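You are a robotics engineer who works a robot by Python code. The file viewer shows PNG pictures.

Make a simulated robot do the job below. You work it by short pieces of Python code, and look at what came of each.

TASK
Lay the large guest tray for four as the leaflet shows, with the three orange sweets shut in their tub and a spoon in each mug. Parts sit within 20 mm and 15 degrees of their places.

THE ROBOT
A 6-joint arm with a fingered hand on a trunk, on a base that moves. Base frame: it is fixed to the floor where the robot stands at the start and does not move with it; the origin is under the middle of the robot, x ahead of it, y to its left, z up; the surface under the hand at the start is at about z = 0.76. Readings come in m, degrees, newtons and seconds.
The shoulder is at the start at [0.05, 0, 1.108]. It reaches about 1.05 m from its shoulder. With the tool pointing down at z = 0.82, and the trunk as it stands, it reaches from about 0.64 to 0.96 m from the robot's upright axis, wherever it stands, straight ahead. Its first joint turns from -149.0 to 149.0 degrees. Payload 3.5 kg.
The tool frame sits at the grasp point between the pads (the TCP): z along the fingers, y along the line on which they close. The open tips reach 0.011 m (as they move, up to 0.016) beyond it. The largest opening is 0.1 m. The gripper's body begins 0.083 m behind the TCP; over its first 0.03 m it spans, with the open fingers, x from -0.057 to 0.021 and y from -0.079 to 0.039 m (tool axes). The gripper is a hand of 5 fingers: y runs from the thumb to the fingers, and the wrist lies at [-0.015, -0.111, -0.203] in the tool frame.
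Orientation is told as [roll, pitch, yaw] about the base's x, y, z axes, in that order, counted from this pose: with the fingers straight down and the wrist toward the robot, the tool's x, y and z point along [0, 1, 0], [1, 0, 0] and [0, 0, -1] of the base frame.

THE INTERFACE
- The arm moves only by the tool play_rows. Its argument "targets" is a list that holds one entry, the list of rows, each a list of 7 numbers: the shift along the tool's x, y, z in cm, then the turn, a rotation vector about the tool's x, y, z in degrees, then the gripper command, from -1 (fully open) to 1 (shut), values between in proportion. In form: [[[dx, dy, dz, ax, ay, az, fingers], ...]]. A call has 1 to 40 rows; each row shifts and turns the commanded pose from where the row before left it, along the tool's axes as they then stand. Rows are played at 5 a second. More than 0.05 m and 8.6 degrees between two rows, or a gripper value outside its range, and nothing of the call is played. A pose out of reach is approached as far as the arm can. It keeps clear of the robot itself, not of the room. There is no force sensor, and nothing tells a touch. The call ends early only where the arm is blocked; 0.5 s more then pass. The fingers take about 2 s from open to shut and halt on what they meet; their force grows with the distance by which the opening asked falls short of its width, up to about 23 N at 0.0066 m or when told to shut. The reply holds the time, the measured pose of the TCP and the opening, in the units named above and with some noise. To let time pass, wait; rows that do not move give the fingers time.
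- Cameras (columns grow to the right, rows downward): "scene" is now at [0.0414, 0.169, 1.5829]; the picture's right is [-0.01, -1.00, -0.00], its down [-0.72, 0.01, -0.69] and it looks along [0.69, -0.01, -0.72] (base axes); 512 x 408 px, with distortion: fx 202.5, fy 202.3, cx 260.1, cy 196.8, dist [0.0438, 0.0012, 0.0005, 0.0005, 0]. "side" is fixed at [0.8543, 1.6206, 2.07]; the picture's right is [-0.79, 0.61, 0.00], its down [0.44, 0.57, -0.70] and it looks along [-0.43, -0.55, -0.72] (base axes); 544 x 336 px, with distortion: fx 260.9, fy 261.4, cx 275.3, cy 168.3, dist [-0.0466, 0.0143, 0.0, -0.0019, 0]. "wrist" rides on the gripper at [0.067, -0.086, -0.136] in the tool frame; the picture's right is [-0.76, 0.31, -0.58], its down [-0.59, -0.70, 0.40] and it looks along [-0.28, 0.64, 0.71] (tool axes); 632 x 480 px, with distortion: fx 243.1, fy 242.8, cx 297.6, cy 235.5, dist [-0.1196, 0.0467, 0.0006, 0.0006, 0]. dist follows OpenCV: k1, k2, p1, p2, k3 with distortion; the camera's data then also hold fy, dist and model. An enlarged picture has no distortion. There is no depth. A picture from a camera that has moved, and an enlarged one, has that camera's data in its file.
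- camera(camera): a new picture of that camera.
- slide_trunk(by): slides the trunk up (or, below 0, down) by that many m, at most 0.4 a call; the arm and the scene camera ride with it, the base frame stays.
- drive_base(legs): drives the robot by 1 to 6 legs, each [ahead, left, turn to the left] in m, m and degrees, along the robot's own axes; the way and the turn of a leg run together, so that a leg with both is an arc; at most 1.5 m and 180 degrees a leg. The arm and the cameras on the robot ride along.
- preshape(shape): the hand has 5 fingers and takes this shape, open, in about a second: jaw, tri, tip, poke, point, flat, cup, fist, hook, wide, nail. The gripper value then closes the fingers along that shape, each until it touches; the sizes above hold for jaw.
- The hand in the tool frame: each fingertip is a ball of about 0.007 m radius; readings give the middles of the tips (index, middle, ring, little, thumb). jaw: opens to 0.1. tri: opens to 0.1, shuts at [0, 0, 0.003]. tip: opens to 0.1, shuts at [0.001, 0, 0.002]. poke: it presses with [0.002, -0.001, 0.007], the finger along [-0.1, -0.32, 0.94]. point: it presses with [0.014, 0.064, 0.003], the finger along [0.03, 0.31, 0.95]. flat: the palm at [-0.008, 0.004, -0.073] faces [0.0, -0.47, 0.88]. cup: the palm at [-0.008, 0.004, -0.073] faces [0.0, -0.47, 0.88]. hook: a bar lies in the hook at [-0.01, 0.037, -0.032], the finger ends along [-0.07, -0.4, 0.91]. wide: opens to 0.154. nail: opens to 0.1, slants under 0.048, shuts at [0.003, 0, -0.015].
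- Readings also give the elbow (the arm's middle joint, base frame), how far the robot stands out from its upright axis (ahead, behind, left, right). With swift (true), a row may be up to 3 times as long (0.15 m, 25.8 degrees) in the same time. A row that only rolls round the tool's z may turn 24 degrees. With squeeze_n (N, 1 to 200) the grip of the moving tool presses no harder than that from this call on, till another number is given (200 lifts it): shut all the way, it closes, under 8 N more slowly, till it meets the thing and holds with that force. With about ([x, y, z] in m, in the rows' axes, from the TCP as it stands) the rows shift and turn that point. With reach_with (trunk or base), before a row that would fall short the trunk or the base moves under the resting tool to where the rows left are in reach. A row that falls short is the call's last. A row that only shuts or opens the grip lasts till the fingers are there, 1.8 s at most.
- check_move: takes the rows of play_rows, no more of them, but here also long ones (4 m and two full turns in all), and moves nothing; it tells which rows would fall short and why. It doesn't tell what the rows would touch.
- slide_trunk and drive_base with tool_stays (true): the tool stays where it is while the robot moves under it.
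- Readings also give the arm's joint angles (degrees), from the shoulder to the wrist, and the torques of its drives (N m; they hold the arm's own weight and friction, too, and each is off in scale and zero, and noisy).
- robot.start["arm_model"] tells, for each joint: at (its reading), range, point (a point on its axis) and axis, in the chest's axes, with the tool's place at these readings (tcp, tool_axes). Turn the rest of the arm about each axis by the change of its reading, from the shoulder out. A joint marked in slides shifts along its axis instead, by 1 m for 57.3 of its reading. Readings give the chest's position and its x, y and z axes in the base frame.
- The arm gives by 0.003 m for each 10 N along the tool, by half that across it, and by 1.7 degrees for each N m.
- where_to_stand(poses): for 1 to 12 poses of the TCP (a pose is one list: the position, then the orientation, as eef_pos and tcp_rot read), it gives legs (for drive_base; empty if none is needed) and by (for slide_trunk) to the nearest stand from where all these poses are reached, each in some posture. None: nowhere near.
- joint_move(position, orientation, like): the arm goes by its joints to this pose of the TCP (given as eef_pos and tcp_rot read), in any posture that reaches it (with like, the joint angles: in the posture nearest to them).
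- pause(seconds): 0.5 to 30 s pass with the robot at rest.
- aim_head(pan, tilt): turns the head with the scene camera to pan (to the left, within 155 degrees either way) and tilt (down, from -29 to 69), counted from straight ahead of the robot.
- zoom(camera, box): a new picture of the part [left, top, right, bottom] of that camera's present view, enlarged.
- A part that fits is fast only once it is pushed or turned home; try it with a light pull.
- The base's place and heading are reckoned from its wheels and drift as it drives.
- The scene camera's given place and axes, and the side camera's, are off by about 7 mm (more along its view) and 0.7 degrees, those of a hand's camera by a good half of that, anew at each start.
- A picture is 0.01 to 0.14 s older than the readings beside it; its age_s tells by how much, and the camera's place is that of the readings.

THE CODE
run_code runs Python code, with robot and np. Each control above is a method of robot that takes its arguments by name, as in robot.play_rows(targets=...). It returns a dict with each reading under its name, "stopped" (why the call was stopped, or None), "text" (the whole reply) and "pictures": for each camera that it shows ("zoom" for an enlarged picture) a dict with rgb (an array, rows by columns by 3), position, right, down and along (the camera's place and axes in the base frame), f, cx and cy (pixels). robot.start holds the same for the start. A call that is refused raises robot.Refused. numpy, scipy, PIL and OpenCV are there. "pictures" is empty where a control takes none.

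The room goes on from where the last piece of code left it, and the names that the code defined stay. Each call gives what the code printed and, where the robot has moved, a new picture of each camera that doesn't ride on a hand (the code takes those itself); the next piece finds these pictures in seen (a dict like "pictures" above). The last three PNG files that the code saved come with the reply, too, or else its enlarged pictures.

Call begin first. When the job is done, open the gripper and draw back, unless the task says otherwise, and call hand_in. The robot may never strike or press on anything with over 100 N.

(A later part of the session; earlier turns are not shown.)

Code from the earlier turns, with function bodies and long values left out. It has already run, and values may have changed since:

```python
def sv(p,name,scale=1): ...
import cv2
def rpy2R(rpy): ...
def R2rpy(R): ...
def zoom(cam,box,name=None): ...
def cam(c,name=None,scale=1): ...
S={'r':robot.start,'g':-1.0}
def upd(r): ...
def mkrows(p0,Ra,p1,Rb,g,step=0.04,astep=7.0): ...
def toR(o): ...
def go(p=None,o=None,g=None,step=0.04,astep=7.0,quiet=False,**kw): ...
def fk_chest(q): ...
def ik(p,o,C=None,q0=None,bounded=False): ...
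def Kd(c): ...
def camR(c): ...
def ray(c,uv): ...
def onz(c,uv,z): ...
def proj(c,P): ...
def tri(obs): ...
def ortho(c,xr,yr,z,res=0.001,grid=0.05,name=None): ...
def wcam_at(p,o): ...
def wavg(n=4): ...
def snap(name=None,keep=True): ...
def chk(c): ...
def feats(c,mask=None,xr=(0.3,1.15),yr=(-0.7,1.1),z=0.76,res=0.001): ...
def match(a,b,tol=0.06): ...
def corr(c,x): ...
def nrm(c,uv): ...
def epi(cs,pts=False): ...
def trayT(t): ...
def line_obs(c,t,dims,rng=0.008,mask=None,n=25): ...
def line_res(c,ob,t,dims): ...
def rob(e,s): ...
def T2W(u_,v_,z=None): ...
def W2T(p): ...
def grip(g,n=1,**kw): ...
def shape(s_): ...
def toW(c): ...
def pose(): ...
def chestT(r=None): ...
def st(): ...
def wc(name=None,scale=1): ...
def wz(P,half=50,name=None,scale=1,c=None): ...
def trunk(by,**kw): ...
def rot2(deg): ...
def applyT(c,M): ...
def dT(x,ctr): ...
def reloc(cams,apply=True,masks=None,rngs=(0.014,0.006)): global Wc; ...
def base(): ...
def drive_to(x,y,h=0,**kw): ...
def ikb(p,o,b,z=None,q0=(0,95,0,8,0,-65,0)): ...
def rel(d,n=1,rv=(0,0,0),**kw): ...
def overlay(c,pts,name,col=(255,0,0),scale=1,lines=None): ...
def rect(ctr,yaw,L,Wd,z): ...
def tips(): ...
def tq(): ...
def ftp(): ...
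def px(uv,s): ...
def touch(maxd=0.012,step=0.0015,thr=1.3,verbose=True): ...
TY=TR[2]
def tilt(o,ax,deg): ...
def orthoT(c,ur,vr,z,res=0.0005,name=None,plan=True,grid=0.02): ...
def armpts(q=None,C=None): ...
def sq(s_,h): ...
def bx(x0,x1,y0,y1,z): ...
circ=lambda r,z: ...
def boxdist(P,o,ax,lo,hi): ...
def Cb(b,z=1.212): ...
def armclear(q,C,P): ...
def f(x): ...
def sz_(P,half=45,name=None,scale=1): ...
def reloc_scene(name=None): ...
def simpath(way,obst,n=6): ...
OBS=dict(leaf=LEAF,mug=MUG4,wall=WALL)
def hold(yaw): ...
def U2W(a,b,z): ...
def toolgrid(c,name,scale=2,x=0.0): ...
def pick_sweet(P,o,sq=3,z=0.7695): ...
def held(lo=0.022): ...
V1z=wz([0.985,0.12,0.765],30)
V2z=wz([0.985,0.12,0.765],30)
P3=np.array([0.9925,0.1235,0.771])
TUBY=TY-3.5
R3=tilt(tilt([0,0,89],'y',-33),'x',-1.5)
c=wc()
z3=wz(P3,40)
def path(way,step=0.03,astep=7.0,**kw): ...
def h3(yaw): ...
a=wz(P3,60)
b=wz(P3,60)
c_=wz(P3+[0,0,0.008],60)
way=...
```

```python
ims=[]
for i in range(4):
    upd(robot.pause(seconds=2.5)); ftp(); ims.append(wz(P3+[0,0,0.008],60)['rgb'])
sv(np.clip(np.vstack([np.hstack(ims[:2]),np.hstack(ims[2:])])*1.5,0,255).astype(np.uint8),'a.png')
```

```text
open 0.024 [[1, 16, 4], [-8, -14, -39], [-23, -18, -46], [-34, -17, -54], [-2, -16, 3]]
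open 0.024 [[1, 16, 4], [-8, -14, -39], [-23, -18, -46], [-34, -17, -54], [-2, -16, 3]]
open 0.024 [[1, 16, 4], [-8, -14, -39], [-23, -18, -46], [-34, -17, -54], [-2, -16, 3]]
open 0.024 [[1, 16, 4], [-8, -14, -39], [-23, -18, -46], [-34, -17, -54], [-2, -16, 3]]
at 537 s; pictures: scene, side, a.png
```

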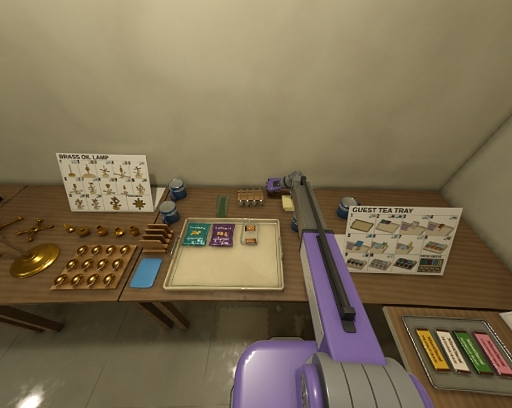

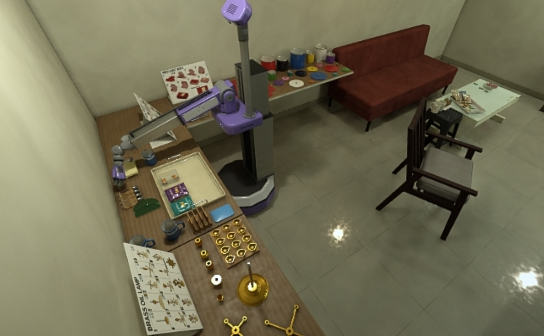

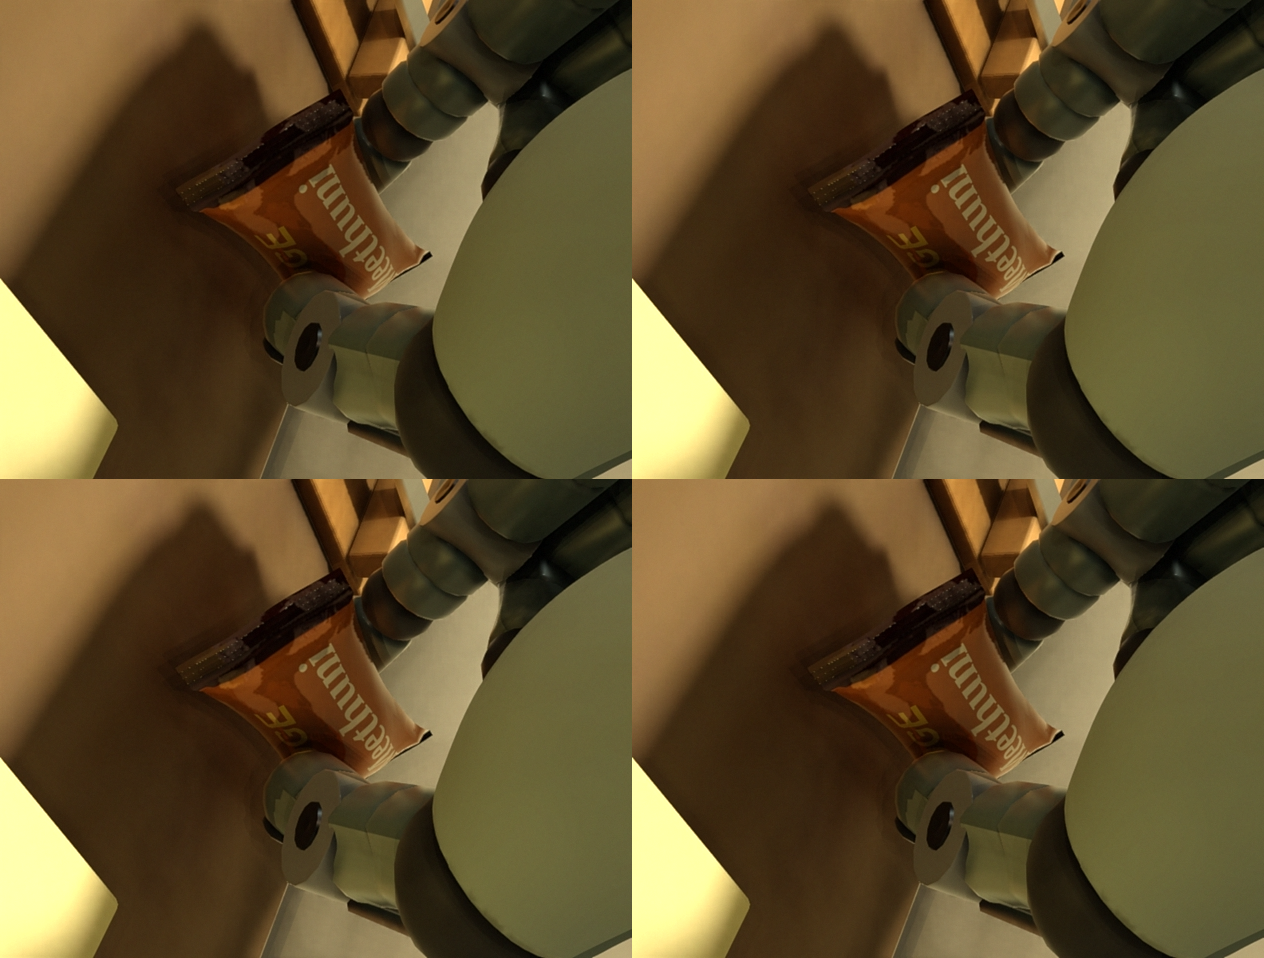

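```python
path(way,step=0.025,astep=6.5); ftp(); tq()
a=wz(pose()[0],90,'a.png')
```

```text
t 541.8 pos [0.6998 0.2605 0.8042] rpy [-33.3  -1.4  -1. ] open 0.0238 J [-34.1, 72.2, 0.0, 4.4, -52.7, -60.8, 42.6] chest [0.077 0.099 1.151]
open 0.0238 [[1, 16, 4], [-8, -14, -39], [-23, -18, -46], [-34, -17, -54], [-2, -16, 3]]
tq [0.2, 11.27, 0.56, -10.88, -0.81, 0.27, -0.12]
at 542 s; pictures: scene, side, a.png
```

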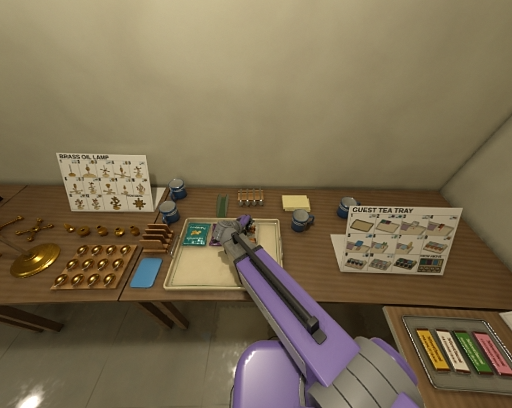

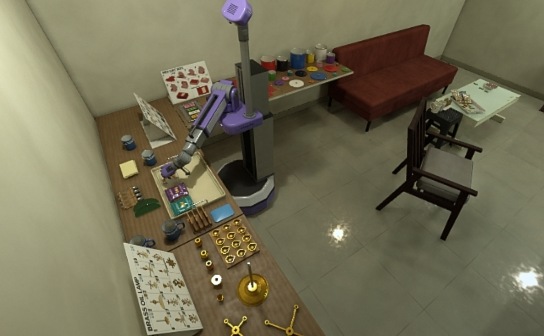

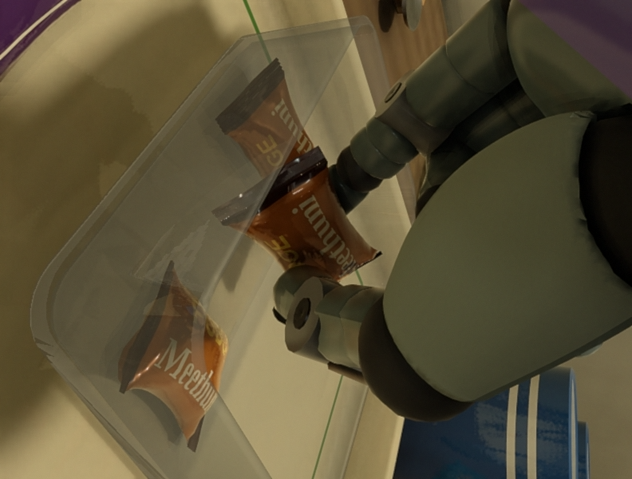

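```python
Rr=tilt(tilt([0,0,TY+3],'y',-24),'x',-1.5)
go(T2W(0.094,0.0875,0.798),Rr,step=0.005,astep=3); tq()
touch(0.009,step=0.003,thr=0.8)
a=wz(pose()[0],90)
grip(0.32,3); ftp(); b=wz(pose()[0],90)
p,R=pose(); rel(-R[:,2]*0.03,4); rel([0,0,0.04],2); sv(np.hstack([a['rgb'],b['rgb']]),'a.png')
go(T2W(0.088,0.14,0.89),[0,10,TUBY])
c=wc(); reloc([c],apply=False)
sv(np.hstack([orthoT(c,[0.0,0.2],[0.0,0.2],z_,0.00033) for z_ in(0.812,0.777)]),'b.png')
```

```text
t 543.0 pos [0.6981 0.261  0.7978] rpy [-23.7  -1.3  -1.3] open 0.0238 J [-31.1, 72.5, 0.0, 3.4, -45.4, -53.9, 42.4] chest [0.077 0.098 1.151]
tq [0.43, 11.43, 0.41, -9.58, -0.65, 0.56, -0.08]
  cmd 0.7948 meas 0.7945 dtq -0.75 tq6 0.47
  cmd 0.7918 meas 0.7920 dtq -1.02 tq6 0.41
open 0.0322 [[0, 25, 4], [-9, -12, -32], [-23, -17, -42], [-33, -15, -50], [-1, -24, 3]]
t 549.3 pos [0.7512 0.2593 0.8885] rpy [ 0.1 10.2 -8.5] open 0.0321 J [-20.1, 85.9, 0.0, 5.4, -12.3, -61.8, 28.1] chest [0.077 0.098 1.151]
reloc [ 1.34  1.35 -0.01] inliers R,L,back,front [7, 0, 20, 0] of 27 med 0.05
at 549 s; pictures: scene, side, a.png, b.png
```

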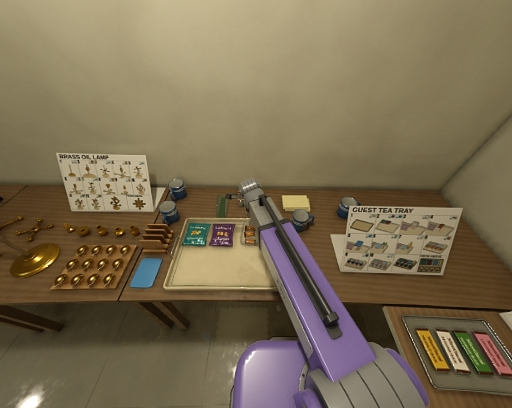

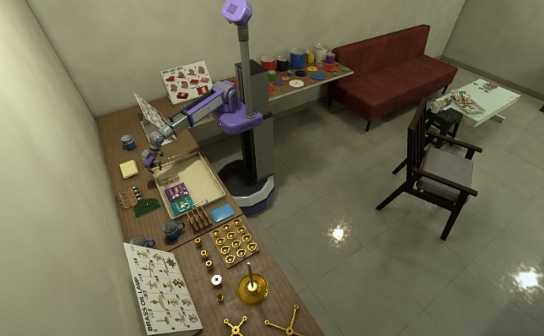

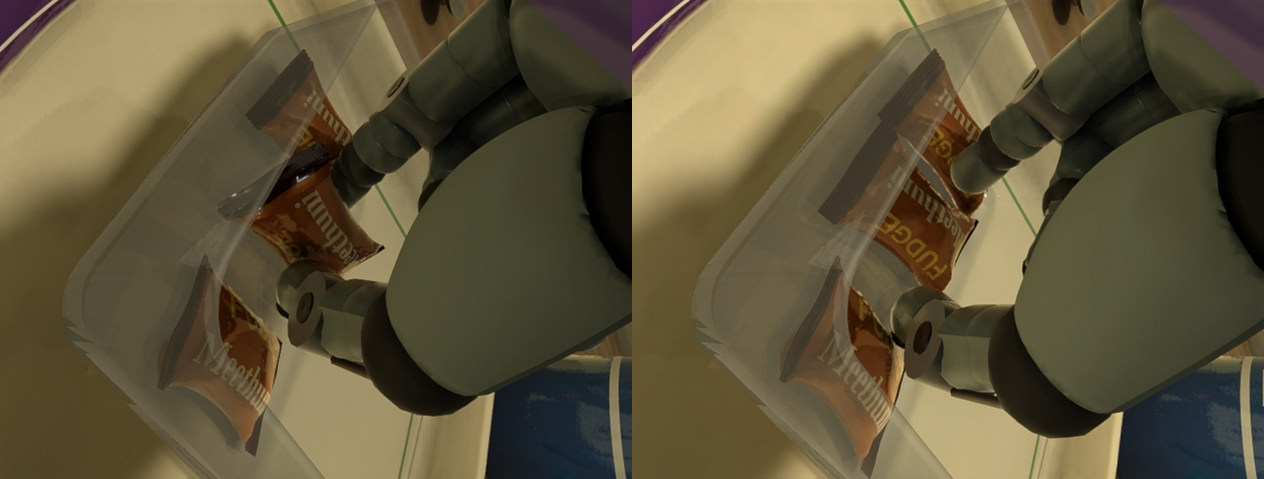

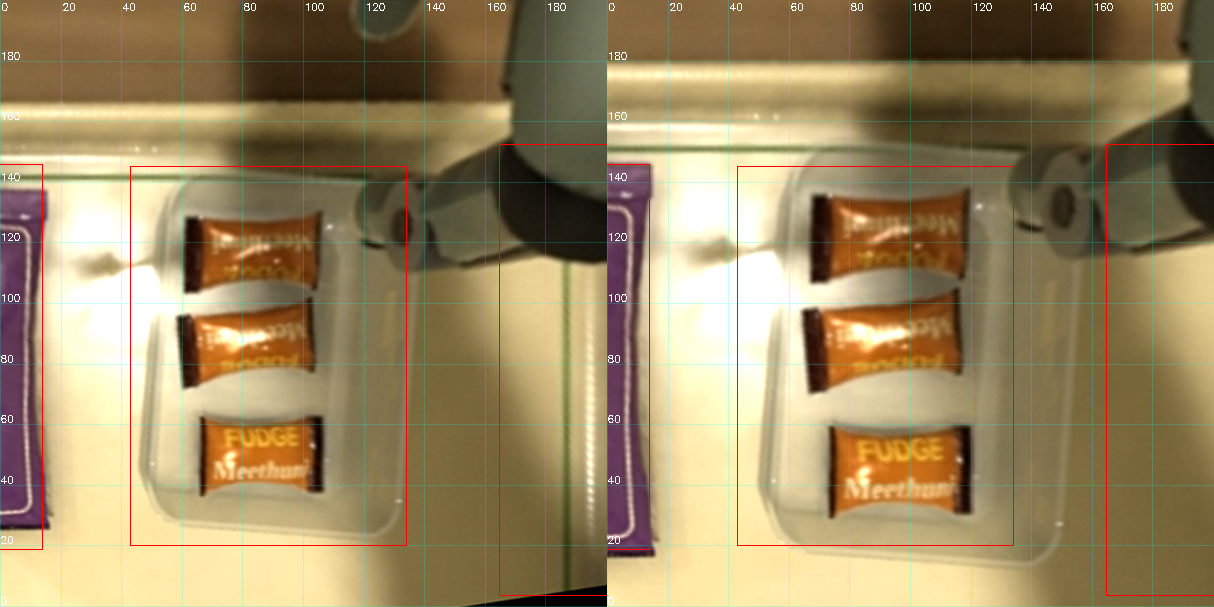

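```python
reloc([c],apply=False); ta=wz(T2W(0.09,0.085,0.79),75)
go(T2W(0.11,0.11,0.90),[0,5,30]); c=wc(); reloc([c],apply=False); tb=wz(T2W(0.09,0.085,0.79),75)
sv(np.hstack([orthoT(cc,[0.03,0.16],[0.01,0.16],0.812,0.00022,grid=0.01) for cc in(ta,tb)]),'b.png')
shape('jaw'); go([0.72,0.25,0.97],[0,8,0])
drive_to(-0.02,0.50,-4); reloc_scene()
go([0.62,0.64,0.93],[0,8,20]); c=wc('a.png'); reloc([c]); La=wz([0.55,0.71,0.765],70,'c.png')
```

```text
reloc [ 1.34  1.35 -0.01] inliers R,L,back,front [7, 0, 20, 0] of 27 med 0.05
t 550.9 pos [0.7212 0.2424 0.9011] rpy [-0.5  4.7 30. ] open 0.0321 J [-13.5, 85.9, 0.0, 2.7, 12.7, -55.7, -25.0] chest [0.077 0.098 1.151]
reloc [ 2.21 -0.54 -0.08] inliers R,L,back,front [0, 3, 13, 0] of 16 med 0.09
t 553.4 pos [0.7201 0.2494 0.9697] rpy [-0.2  7.9 -0.2] open 0.0984 J [-19.2, 93.9, 0.0, 2.9, -8.3, -66.0, 16.9] chest [0.077 0.098 1.151]
base [-0.017  0.505] [-0.0126, 0.5073, -5.1]
reloc [ 0.13 -4.44 -0.06] inliers R,L,back,front [40, 5, 17, 17] of 80 med 0.11
t 557.3 pos [0.6204 0.6385 0.9291] rpy [ 0.1  8.1 20.2] open 0.0984 J [-15.3, 89.6, 0.0, 2.5, 5.4, -60.9, -10.8] chest [-0.015  0.501  1.15 ]
reloc [1.1  1.75 0.15] inliers R,L,back,front [0, 15, 2, 4] of 28 med 0.16
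NOT APPLIED
at 557 s; pictures: scene, side, b.png, a.png, c.png
```

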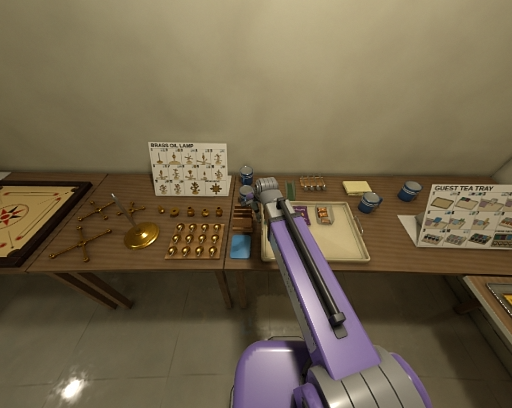

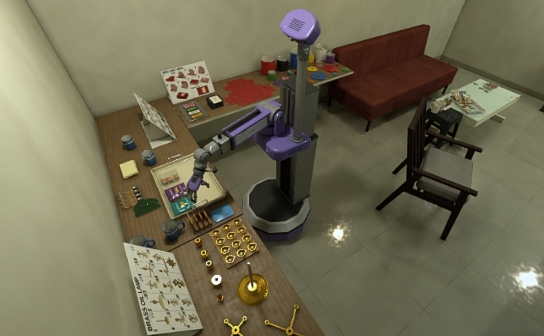

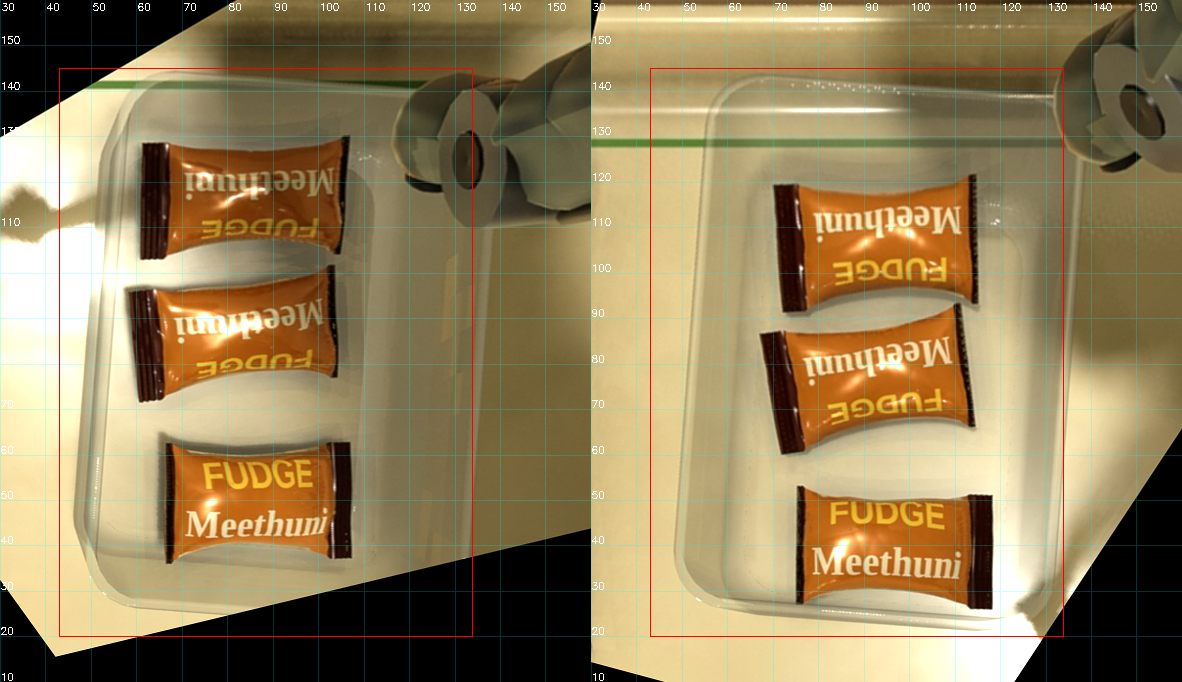

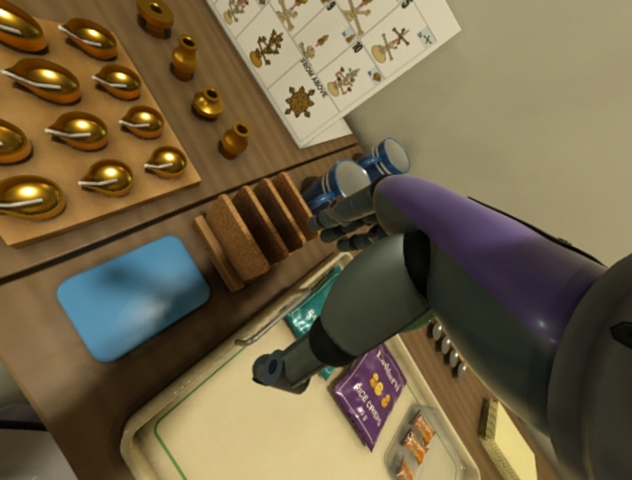

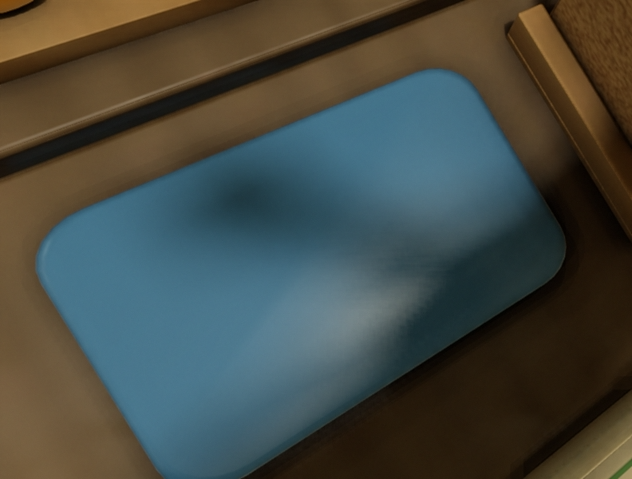

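```python
TUB=T2W(0.0925,0.084); TUBY=TY-4
go([0.62,0.50,0.86],[0,0,60]); 
o=tilt([0,0,85],'x',15); print(ik(np.array([0.62,0.50,0.81]),o))
go([0.62,0.50,0.82],[0,0,85]); c=wc(); reloc([c],apply=False); Lb=wz([0.55,0.70,0.765],45,'a.png',1.5)
Ls=sz_([0.55,0.71,0.765],34,'b.png',1.5)
sv(np.hstack([ortho(cc,[0.46,0.65],[0.63,0.79],0.768,res=0.0004,grid=0.01) for cc in (La,c,Ls)]),'c.png')
```

```text
t 559.1 pos [0.6195 0.4996 0.8625] rpy [ 0.   0.  59.8] open 0.0984 J [6.1, 81.2, 0.0, 4.4, 36.9, -71.2, -79.3] chest [-0.015  0.502  1.149]
(array([  0.8,  79.1,   0. ,   7.4,  22.4, -80. , -94.3]), np.True_)
t 560.4 pos [0.6201 0.5003 0.8177] rpy [-0.1  0.  85.2] open 0.0984 J [6.0, 77.9, 0.0, 7.7, 37.1, -83.5, -101.8] chest [-0.014  0.502  1.149]
reloc [-0.57 -0.29  0.04] inliers R,L,back,front [0, 20, 1, 13] of 34 med 0.06
at 560 s; pictures: scene, side, a.png, b.png, c.png
```

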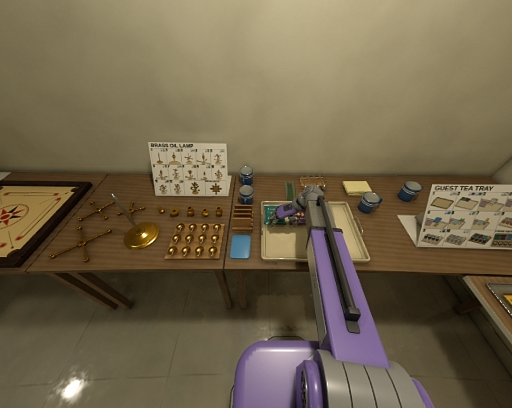

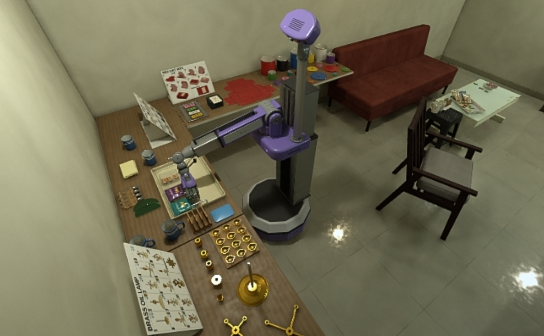

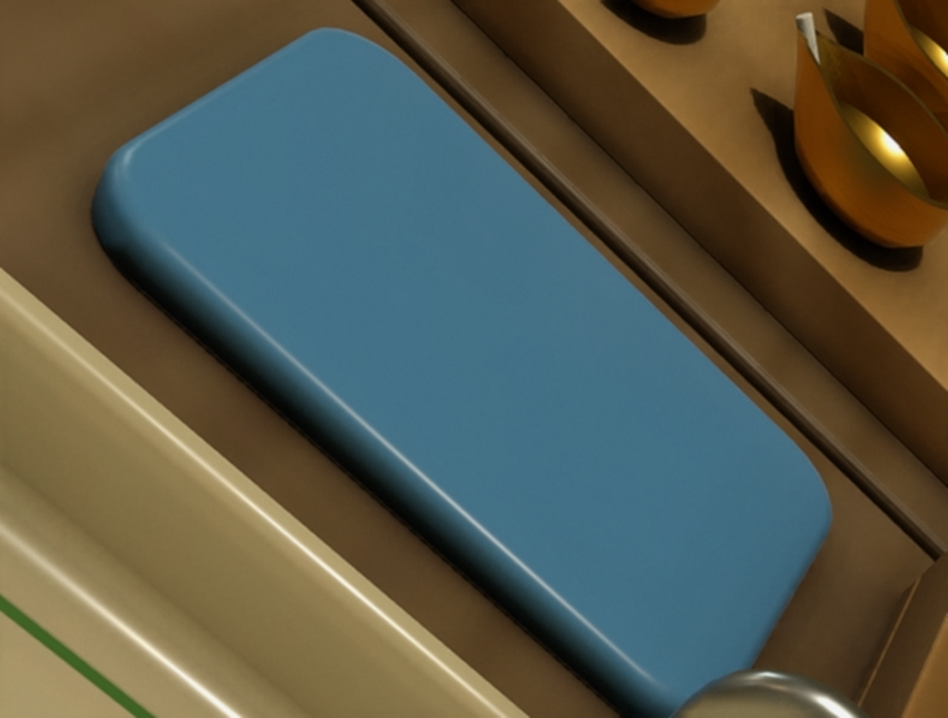

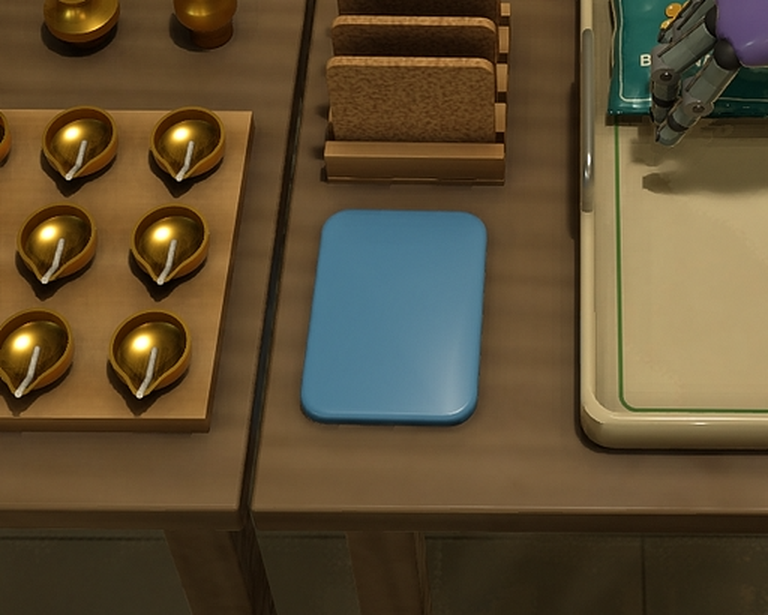

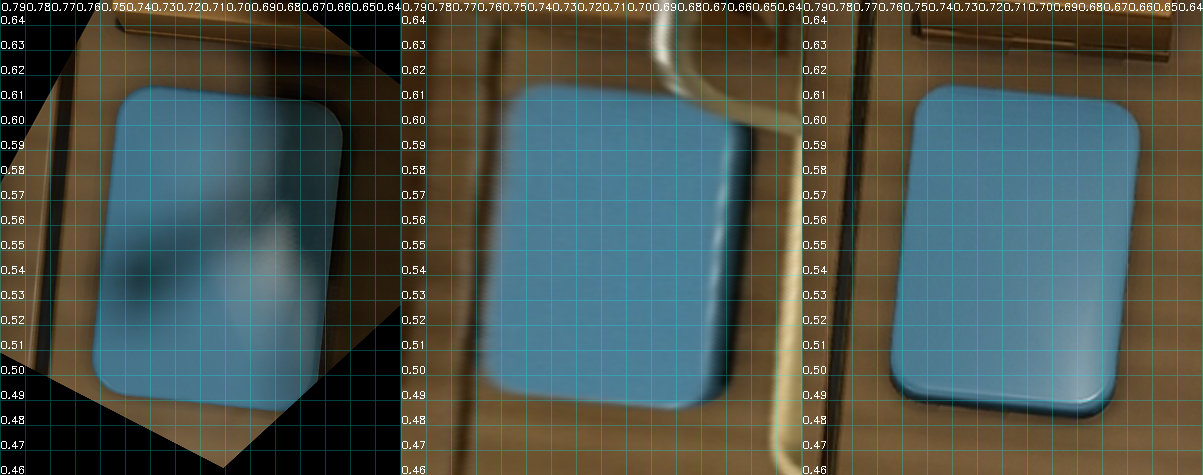

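```python
LID=np.array([0.551,0.7035,0.77]); lyaw=-6.0
Rg=tilt(tilt([0,0,lyaw+90],'y',-10),'x',-0.3)
go([0.58,0.58,0.90],[0,0,85]); shape('tri'); grip(-1,2,squeeze_n=200); ftp()
way=[([LID[0],LID[1],0.89],Rg),([LID[0],LID[1],0.80],Rg)]
if simpath(way+[(LID,Rg)],{}): path(way)
c=wc(); overlay(c,[LID],'a.png',scale=1.5,lines=[rect(LID,lyaw,0.124,0.0905,0.769)]); print(tips()); tq()
z=wz(LID,110); ortho(z,[0.46,0.65],[0.63,0.79],0.769,res=0.0003,grid=0.01,name='b.png');
```

```text
t 561.7 pos [0.5808 0.5807 0.9007] rpy [-0.1  0.2 84.9] open 0.0989 J [-1.5, 85.3, 0.0, 4.2, 37.0, -84.9, -91.2] chest [-0.015  0.502  1.149]
open 0.099 [[9, 55, -1], [-9, 57, 4], [-24, -17, -40], [-33, -16, -48], [0, -58, 3]]
path ok True end q [-15.6  70.2   0.    2.6  40.5 -56.1 -95.3] {}
t 565.3 pos [0.5513 0.7037 0.7998] rpy [-9.7 -0.2 84.1] open 0.099 J [-15.8, 73.4, 0.0, 2.1, 39.0, -58.7, -92.6] chest [-0.015  0.503  1.149]
[[0.5477 0.7594 0.799 ]
 [0.5665 0.7599 0.7978]
 [0.5662 0.6845 0.8436]
 [0.5744 0.6855 0.8522]
 [0.546  0.646  0.7968]]
tq [-0.39, 10.56, 0.68, -9.75, 0.8, 0.28, -0.01]
at 565 s; pictures: scene, side, a.png, b.png
```

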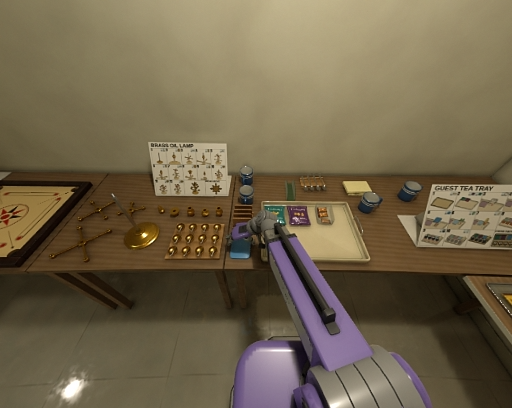

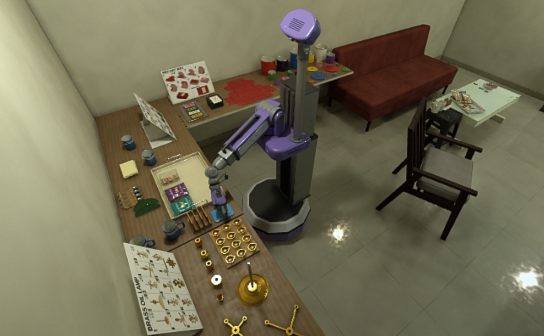

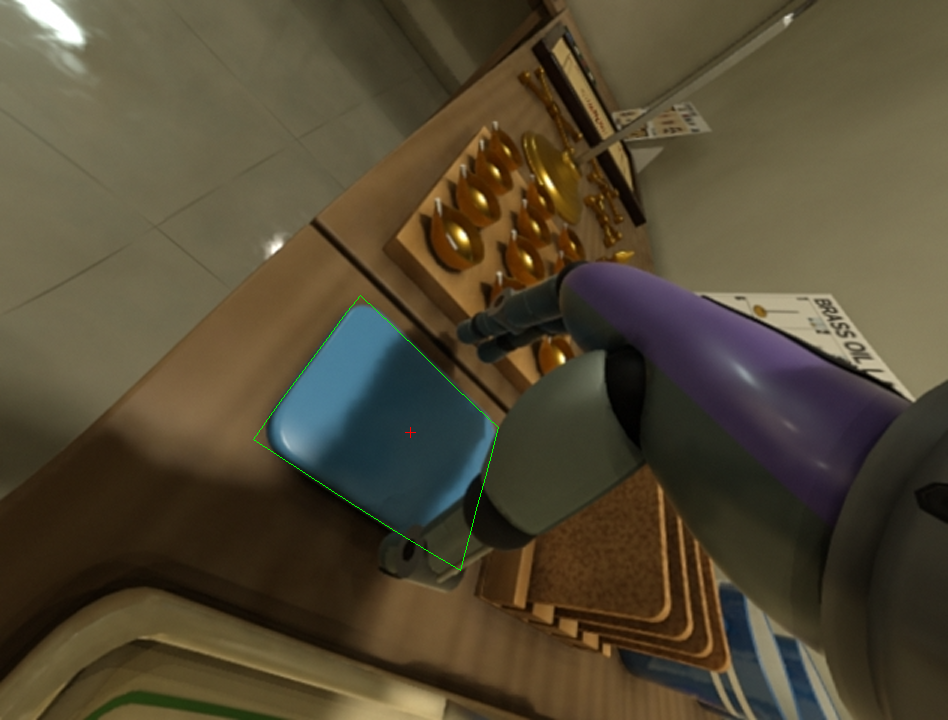

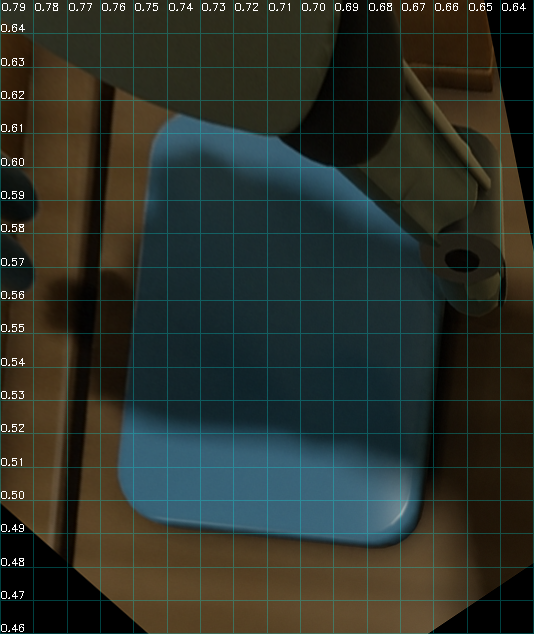

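```python
LID=np.array([0.551,0.7045,0.77])
go([LID[0],LID[1],0.776],Rg,step=0.008); tq()
touch(0.009,step=0.0015,thr=1.0); print(tips()[[0,1,4]])
rel([0,0,0.001])
grip(1,1,squeeze_n=6); ftp(); grip(1,7); ftp(); tq(); print(tips()[[0,1,4]])
a=wc()
rel([0,0,0.012],3); ftp(); b=wc()
for i in range(4): upd(robot.pause(seconds=4)); ftp()
d=wc()
sv(np.hstack([cv2.resize(x['rgb'][170:450,150:400],None,fx=1.8,fy=1.8,interpolation=cv2.INTER_CUBIC) for x in(a,b,d)]),'a.png')
```

```text
t 566.3 pos [0.55   0.7057 0.7769] rpy [-10.1  -0.7  83.7] open 0.099 J [-15.8, 70.7, 0.0, 2.4, 40.6, -56.0, -94.6] chest [-0.015  0.503  1.149]
tq [0.08, 10.52, 0.46, -11.67, 0.81, 0.25, -0.11]
  cmd 0.7754 meas 0.7744 dtq -1.01 tq6 0.39
[[0.5471 0.7601 0.774 ]
 [0.5659 0.7605 0.773 ]
 [0.5446 0.6467 0.7709]]
open 0.0773 [[9, 41, 2], [-8, 48, 4], [-23, -17, -42], [-32, -18, -52], [-2, -47, 3]]
open 0.0683 [[9, 40, 3], [-9, 42, 4], [-23, -21, -55], [-32, -17, -62], [0, -44, 3]]
tq [0.13, 7.36, 0.44, -8.79, -0.06, 0.06, -0.19]
[[0.5455 0.7456 0.7747]
 [0.5637 0.7463 0.7765]
 [0.5456 0.6616 0.7748]]
open 0.0675 [[9, 40, 3], [-9, 42, 4], [-23, -21, -55], [-32, -17, -62], [0, -44, 3]]
open 0.0675 [[9, 40, 3], [-9, 42, 4], [-23, -21, -55], [-32, -17, -62], [0, -44, 3]]
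open 0.0675 [[9, 40, 3], [-9, 42, 4], [-23, -21, -55], [-32, -17, -62], [0, -44, 3]]
open 0.0675 [[9, 40, 3], [-9, 42, 4], [-23, -21, -55], [-32, -17, -62], [0, -44, 3]]
open 0.0675 [[9, 40, 3], [-9, 42, 4], [-23, -21, -55], [-32, -17, -62], [0, -44, 3]]
at 587 s; pictures: scene, side, a.png
```

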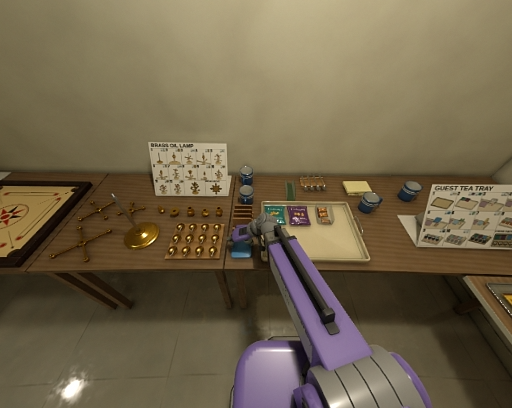

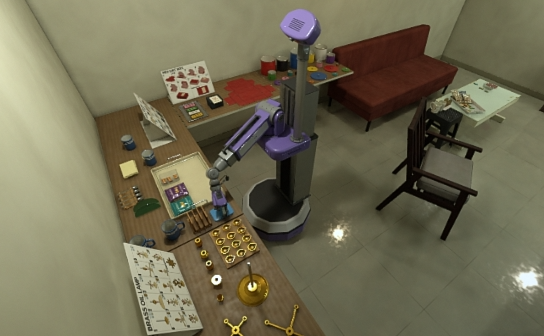

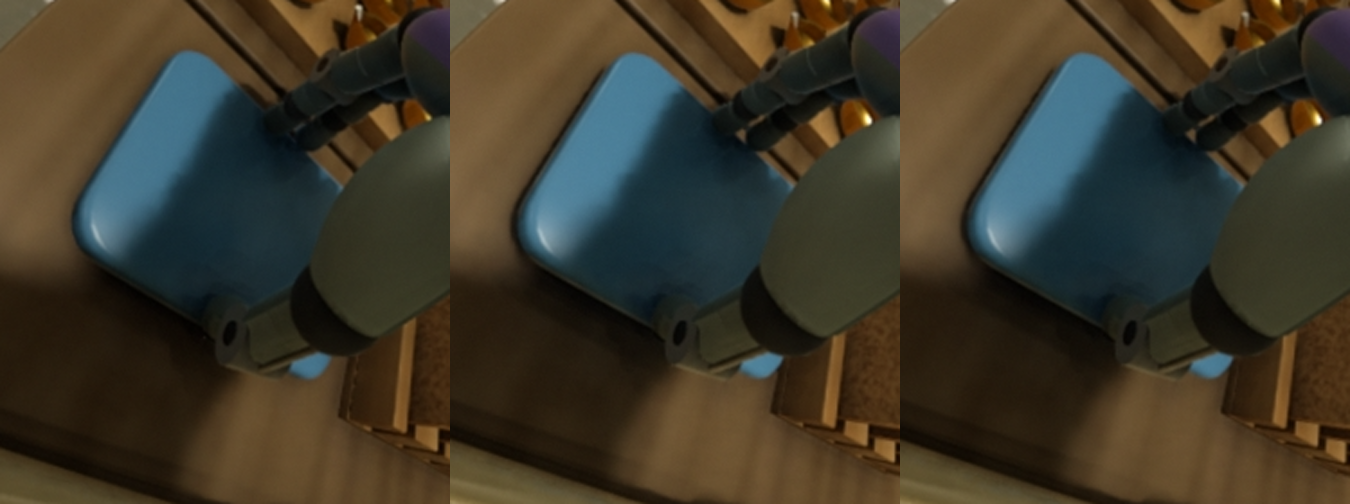

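```python
st(); print(tips()); tq()
z=wz(pose()[0],85,'a.png',1.6)
sz_(pose()[0],30,'b.png',1.5)
side=cam('side'); u=proj(side,pose()[0]); zoom('side',[u[0]-35,u[1]-22,u[0]+35,u[1]+22],'c.png');
```

```text
t 586.7 pos [0.5508 0.7037 0.7877] rpy [-10.2  -0.6  83.6] open 0.0675 J [-15.8, 71.9, 0.0, 2.1, 40.0, -56.9, -93.7] chest [-0.015  0.502  1.151]
[[0.5468 0.7439 0.7839]
 [0.565  0.7446 0.7858]
 [0.5617 0.6812 0.8454]
 [0.5695 0.6835 0.854 ]
 [0.5469 0.6599 0.7841]]
tq [0.19, 10.29, 0.23, -10.23, 0.89, 0.32, -0.09]
at 587 s; pictures: a.png, b.png, c.png
```

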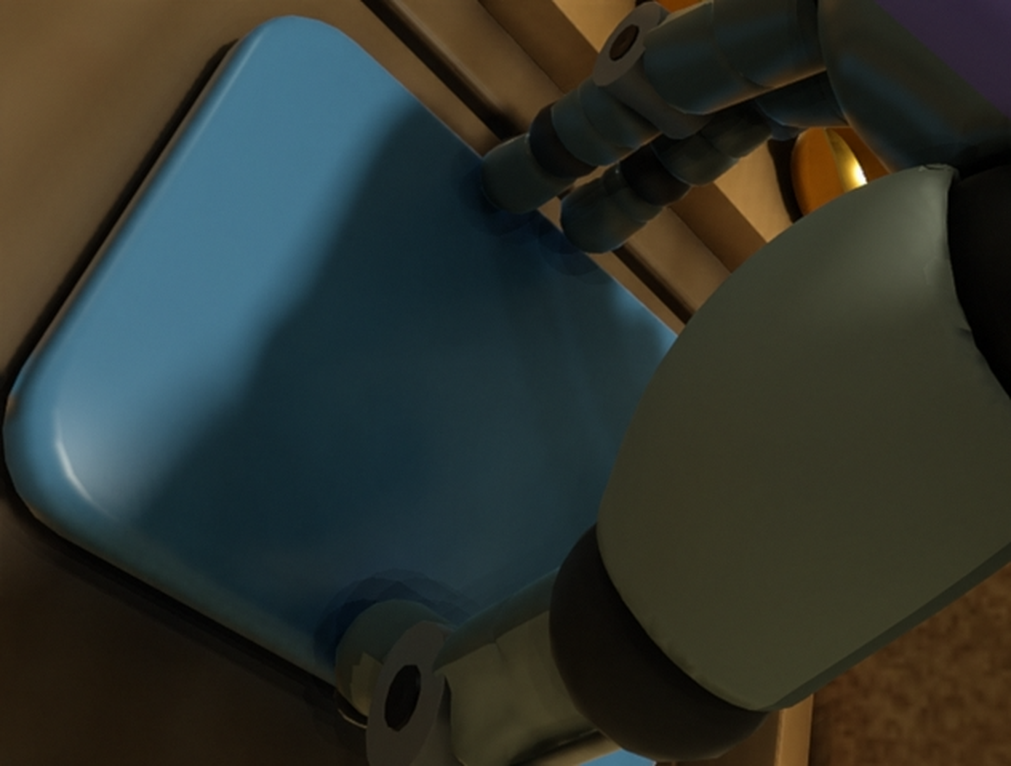

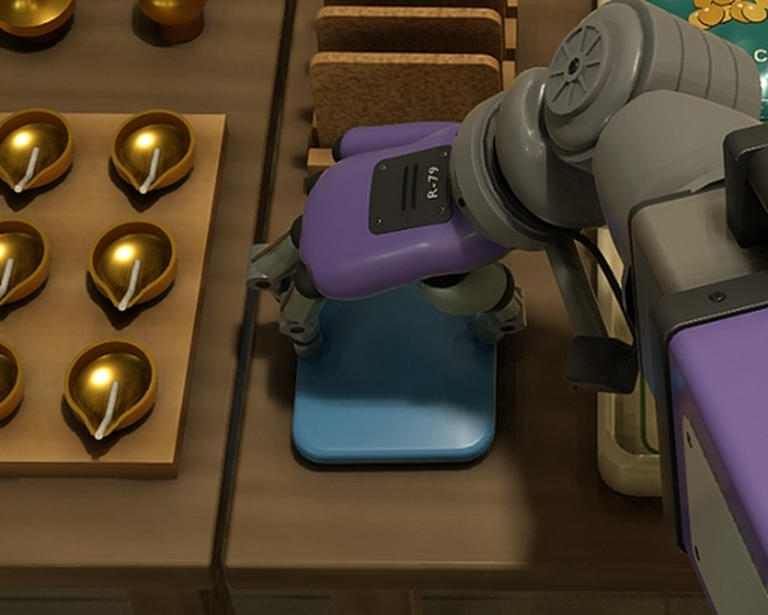

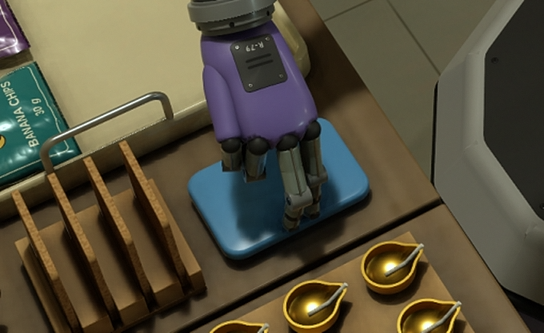

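```python
def touch(maxd=0.012,step=0.0015,thr=1.6,verbose=True):
    hist=[S['r']['joint torques'][1]]; z0=pose()[0][2]
    for i in range(int(round(maxd/step))):
        r=rel([0,0,-step]); t=r['joint torques'][1]; d=t-np.median(hist); hist.append(t)
        if verbose: print('  cmd %.4f meas %.4f dtq %.2f tq6 %.2f'%(z0-step*(i+1),pose()[0][2],d,r['joint torques'][5]))
        if d<-thr or r.get('stopped'): return True
    return False
rel([0,0,-0.0095],3); tq(); grip(-1,3); ftp(); rel([0,0,0.015],2)
z=wz(LID,110); ortho(z,[0.46,0.65],[0.63,0.79],0.768,res=0.0003,grid=0.01,name='b.png'); st(); print(tips()[[0,1,4]])
```

```text
tq [-0.12, 9.15, 0.26, -10.91, 0.72, 0.28, -0.16]
open 0.0998 [[8, 56, 0], [-9, 58, 4], [-24, -17, -41], [-34, -16, -49], [0, -60, 2]]
t 589.9 pos [0.5495 0.7043 0.7922] rpy [-10.1  -0.5  83.6] open 0.0988 J [-15.8, 72.5, 0.0, 2.0, 39.7, -57.3, -93.2] chest [-0.015  0.502  1.151]
[[0.5478 0.7607 0.791 ]
 [0.5653 0.7605 0.7905]
 [0.5432 0.6468 0.7898]]
at 590 s; pictures: scene, side, b.png
```

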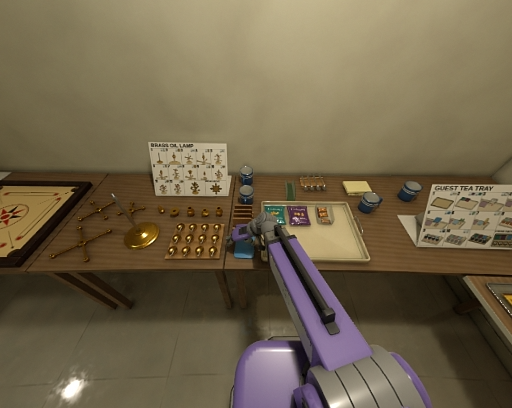

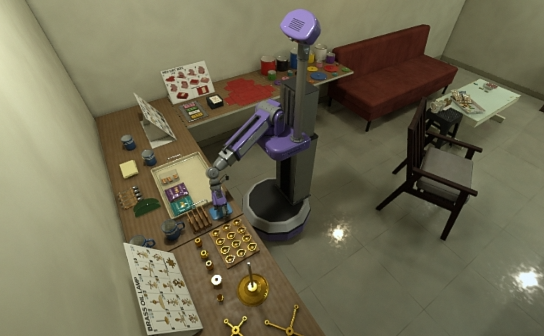

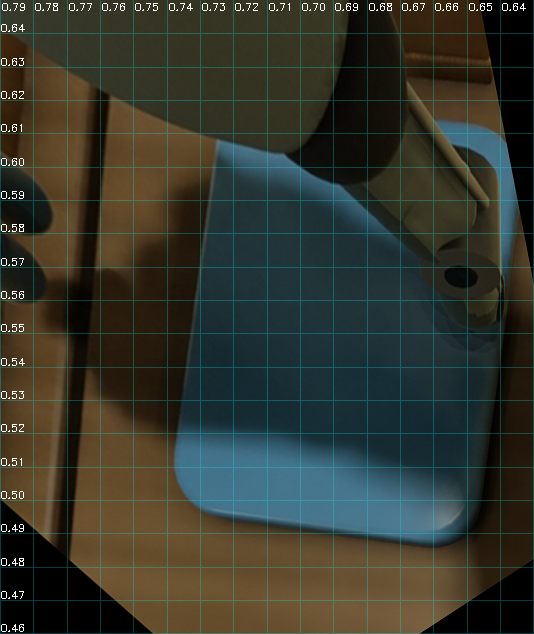

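```python
LID=np.array([0.5515,0.6862,0.77]); lyaw=-7.8
Rg=tilt(tilt([0,0,lyaw+90],'y',-10),'x',0.0)
go([LID[0],LID[1],0.792],Rg,step=0.01)
z=wz(LID,110); ortho(z,[0.46,0.65],[0.61,0.77],0.768,res=0.0003,grid=0.01,name='b.png'); print(tips()[[0,1,4]])
go([LID[0],LID[1],0.778],Rg,step=0.007); tq()
touch(0.011,step=0.0015); print(tips()[[0,1,4]])
wz(pose()[0],85,'a.png',1.5);
```

```text
t 590.7 pos [0.5513 0.6873 0.7932] rpy [-10.1  -0.1  82.3] open 0.0993 J [-14.0, 72.5, 0.0, 1.8, 39.3, -57.8, -93.4] chest [-0.015  0.502  1.151]
[[0.5508 0.7437 0.7916]
 [0.5683 0.7431 0.7911]
 [0.5436 0.6299 0.7912]]
t 591.6 pos [0.5522 0.6862 0.7786] rpy [-10.1   0.   82.3] open 0.0993 J [-13.9, 70.9, 0.0, 2.1, 39.9, -56.6, -94.6] chest [-0.015  0.502  1.151]
tq [0.25, 10.24, 0.32, -11.7, 0.9, 0.35, -0.14]
  cmd 0.7771 meas 0.7769 dtq -0.64 tq6 0.20
  cmd 0.7756 meas 0.7748 dtq -0.24 tq6 0.34
  cmd 0.7741 meas 0.7741 dtq 0.05 tq6 0.30
  cmd 0.7726 meas 0.7713 dtq 0.11 tq6 0.37
  cmd 0.7711 meas 0.7718 dtq -0.33 tq6 0.42
  cmd 0.7696 meas 0.7687 dtq -1.04 tq6 0.39
  cmd 0.7681 meas 0.7694 dtq -2.34 tq6 0.31
[[0.5503 0.7428 0.767 ]
 [0.5678 0.7422 0.7665]
 [0.5443 0.6284 0.7674]]
at 596 s; pictures: scene, side, b.png, a.png
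```

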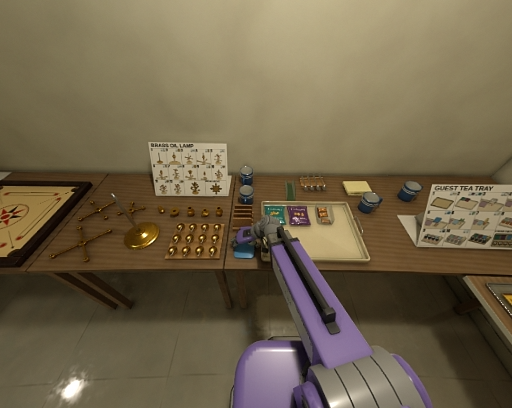

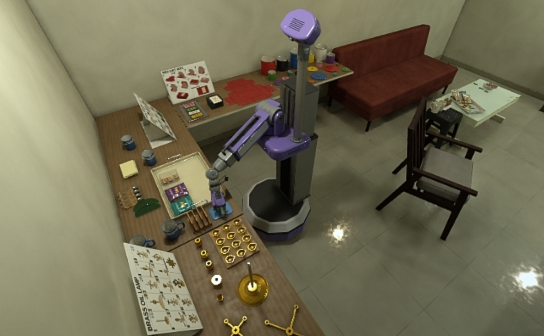

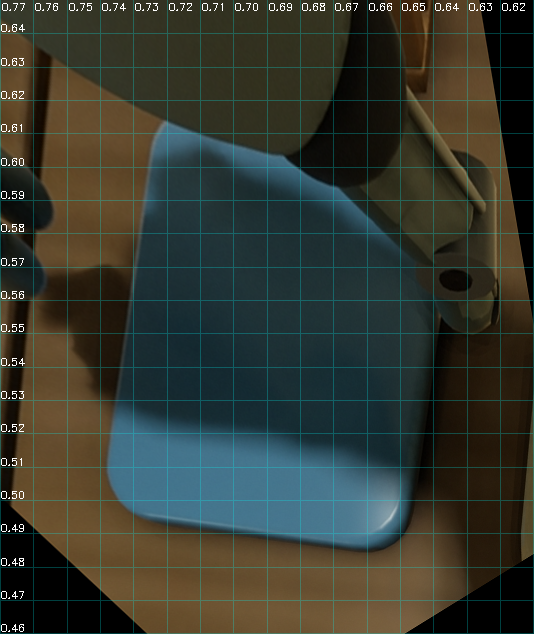

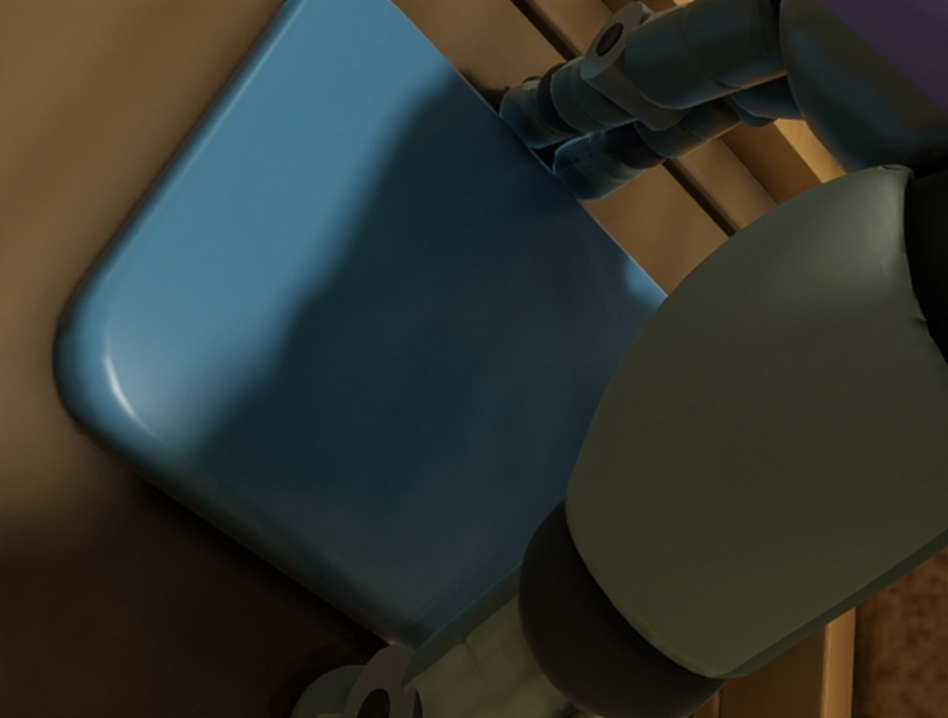

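```python
rel([0,0,0.0015])
grip(1,1,squeeze_n=4); ftp(); grip(1,7); ftp(); tq(); print(tips()[[0,1,4]])
a=wc()
rel([0,0,0.012],3); ftp(); b=wc()
for i in range(4): upd(robot.pause(seconds=4)); ftp()
d=wc()
sv(np.hstack([cv2.resize(x['rgb'][170:450,150:400],None,fx=1.8,fy=1.8,interpolation=cv2.INTER_CUBIC) for x in(a,b,d)]),'a.png')
sz_(pose()[0],30,'b.png',1.5);
```

```text
open 0.0827 [[9, 47, 2], [-9, 48, 4], [-24, -18, -43], [-33, -17, -51], [-1, -55, 4]]
open 0.0881 [[9, 48, 1], [-8, 49, 5], [-23, -19, -50], [-32, -17, -57], [-2, -54, 3]]
tq [0.44, 7.62, 0.5, -9.28, 0.11, 0.2, -0.09]
[[0.5494 0.7336 0.7685]
 [0.567  0.7318 0.7682]
 [0.5465 0.631  0.7696]]
open 0.0881 [[9, 48, 2], [-10, 48, 4], [-23, -19, -50], [-32, -17, -57], [0, -54, 3]]
open 0.088 [[9, 48, 3], [-10, 48, 4], [-23, -19, -50], [-32, -17, -57], [0, -54, 3]]
open 0.088 [[9, 48, 3], [-10, 48, 4], [-23, -19, -50], [-32, -17, -57], [0, -54, 3]]
open 0.088 [[9, 48, 3], [-10, 48, 4], [-23, -19, -50], [-32, -17, -57], [0, -54, 3]]
open 0.088 [[9, 48, 3], [-10, 48, 4], [-23, -19, -50], [-32, -17, -57], [0, -54, 3]]
at 616 s; pictures: scene, side, a.png, b.png
```

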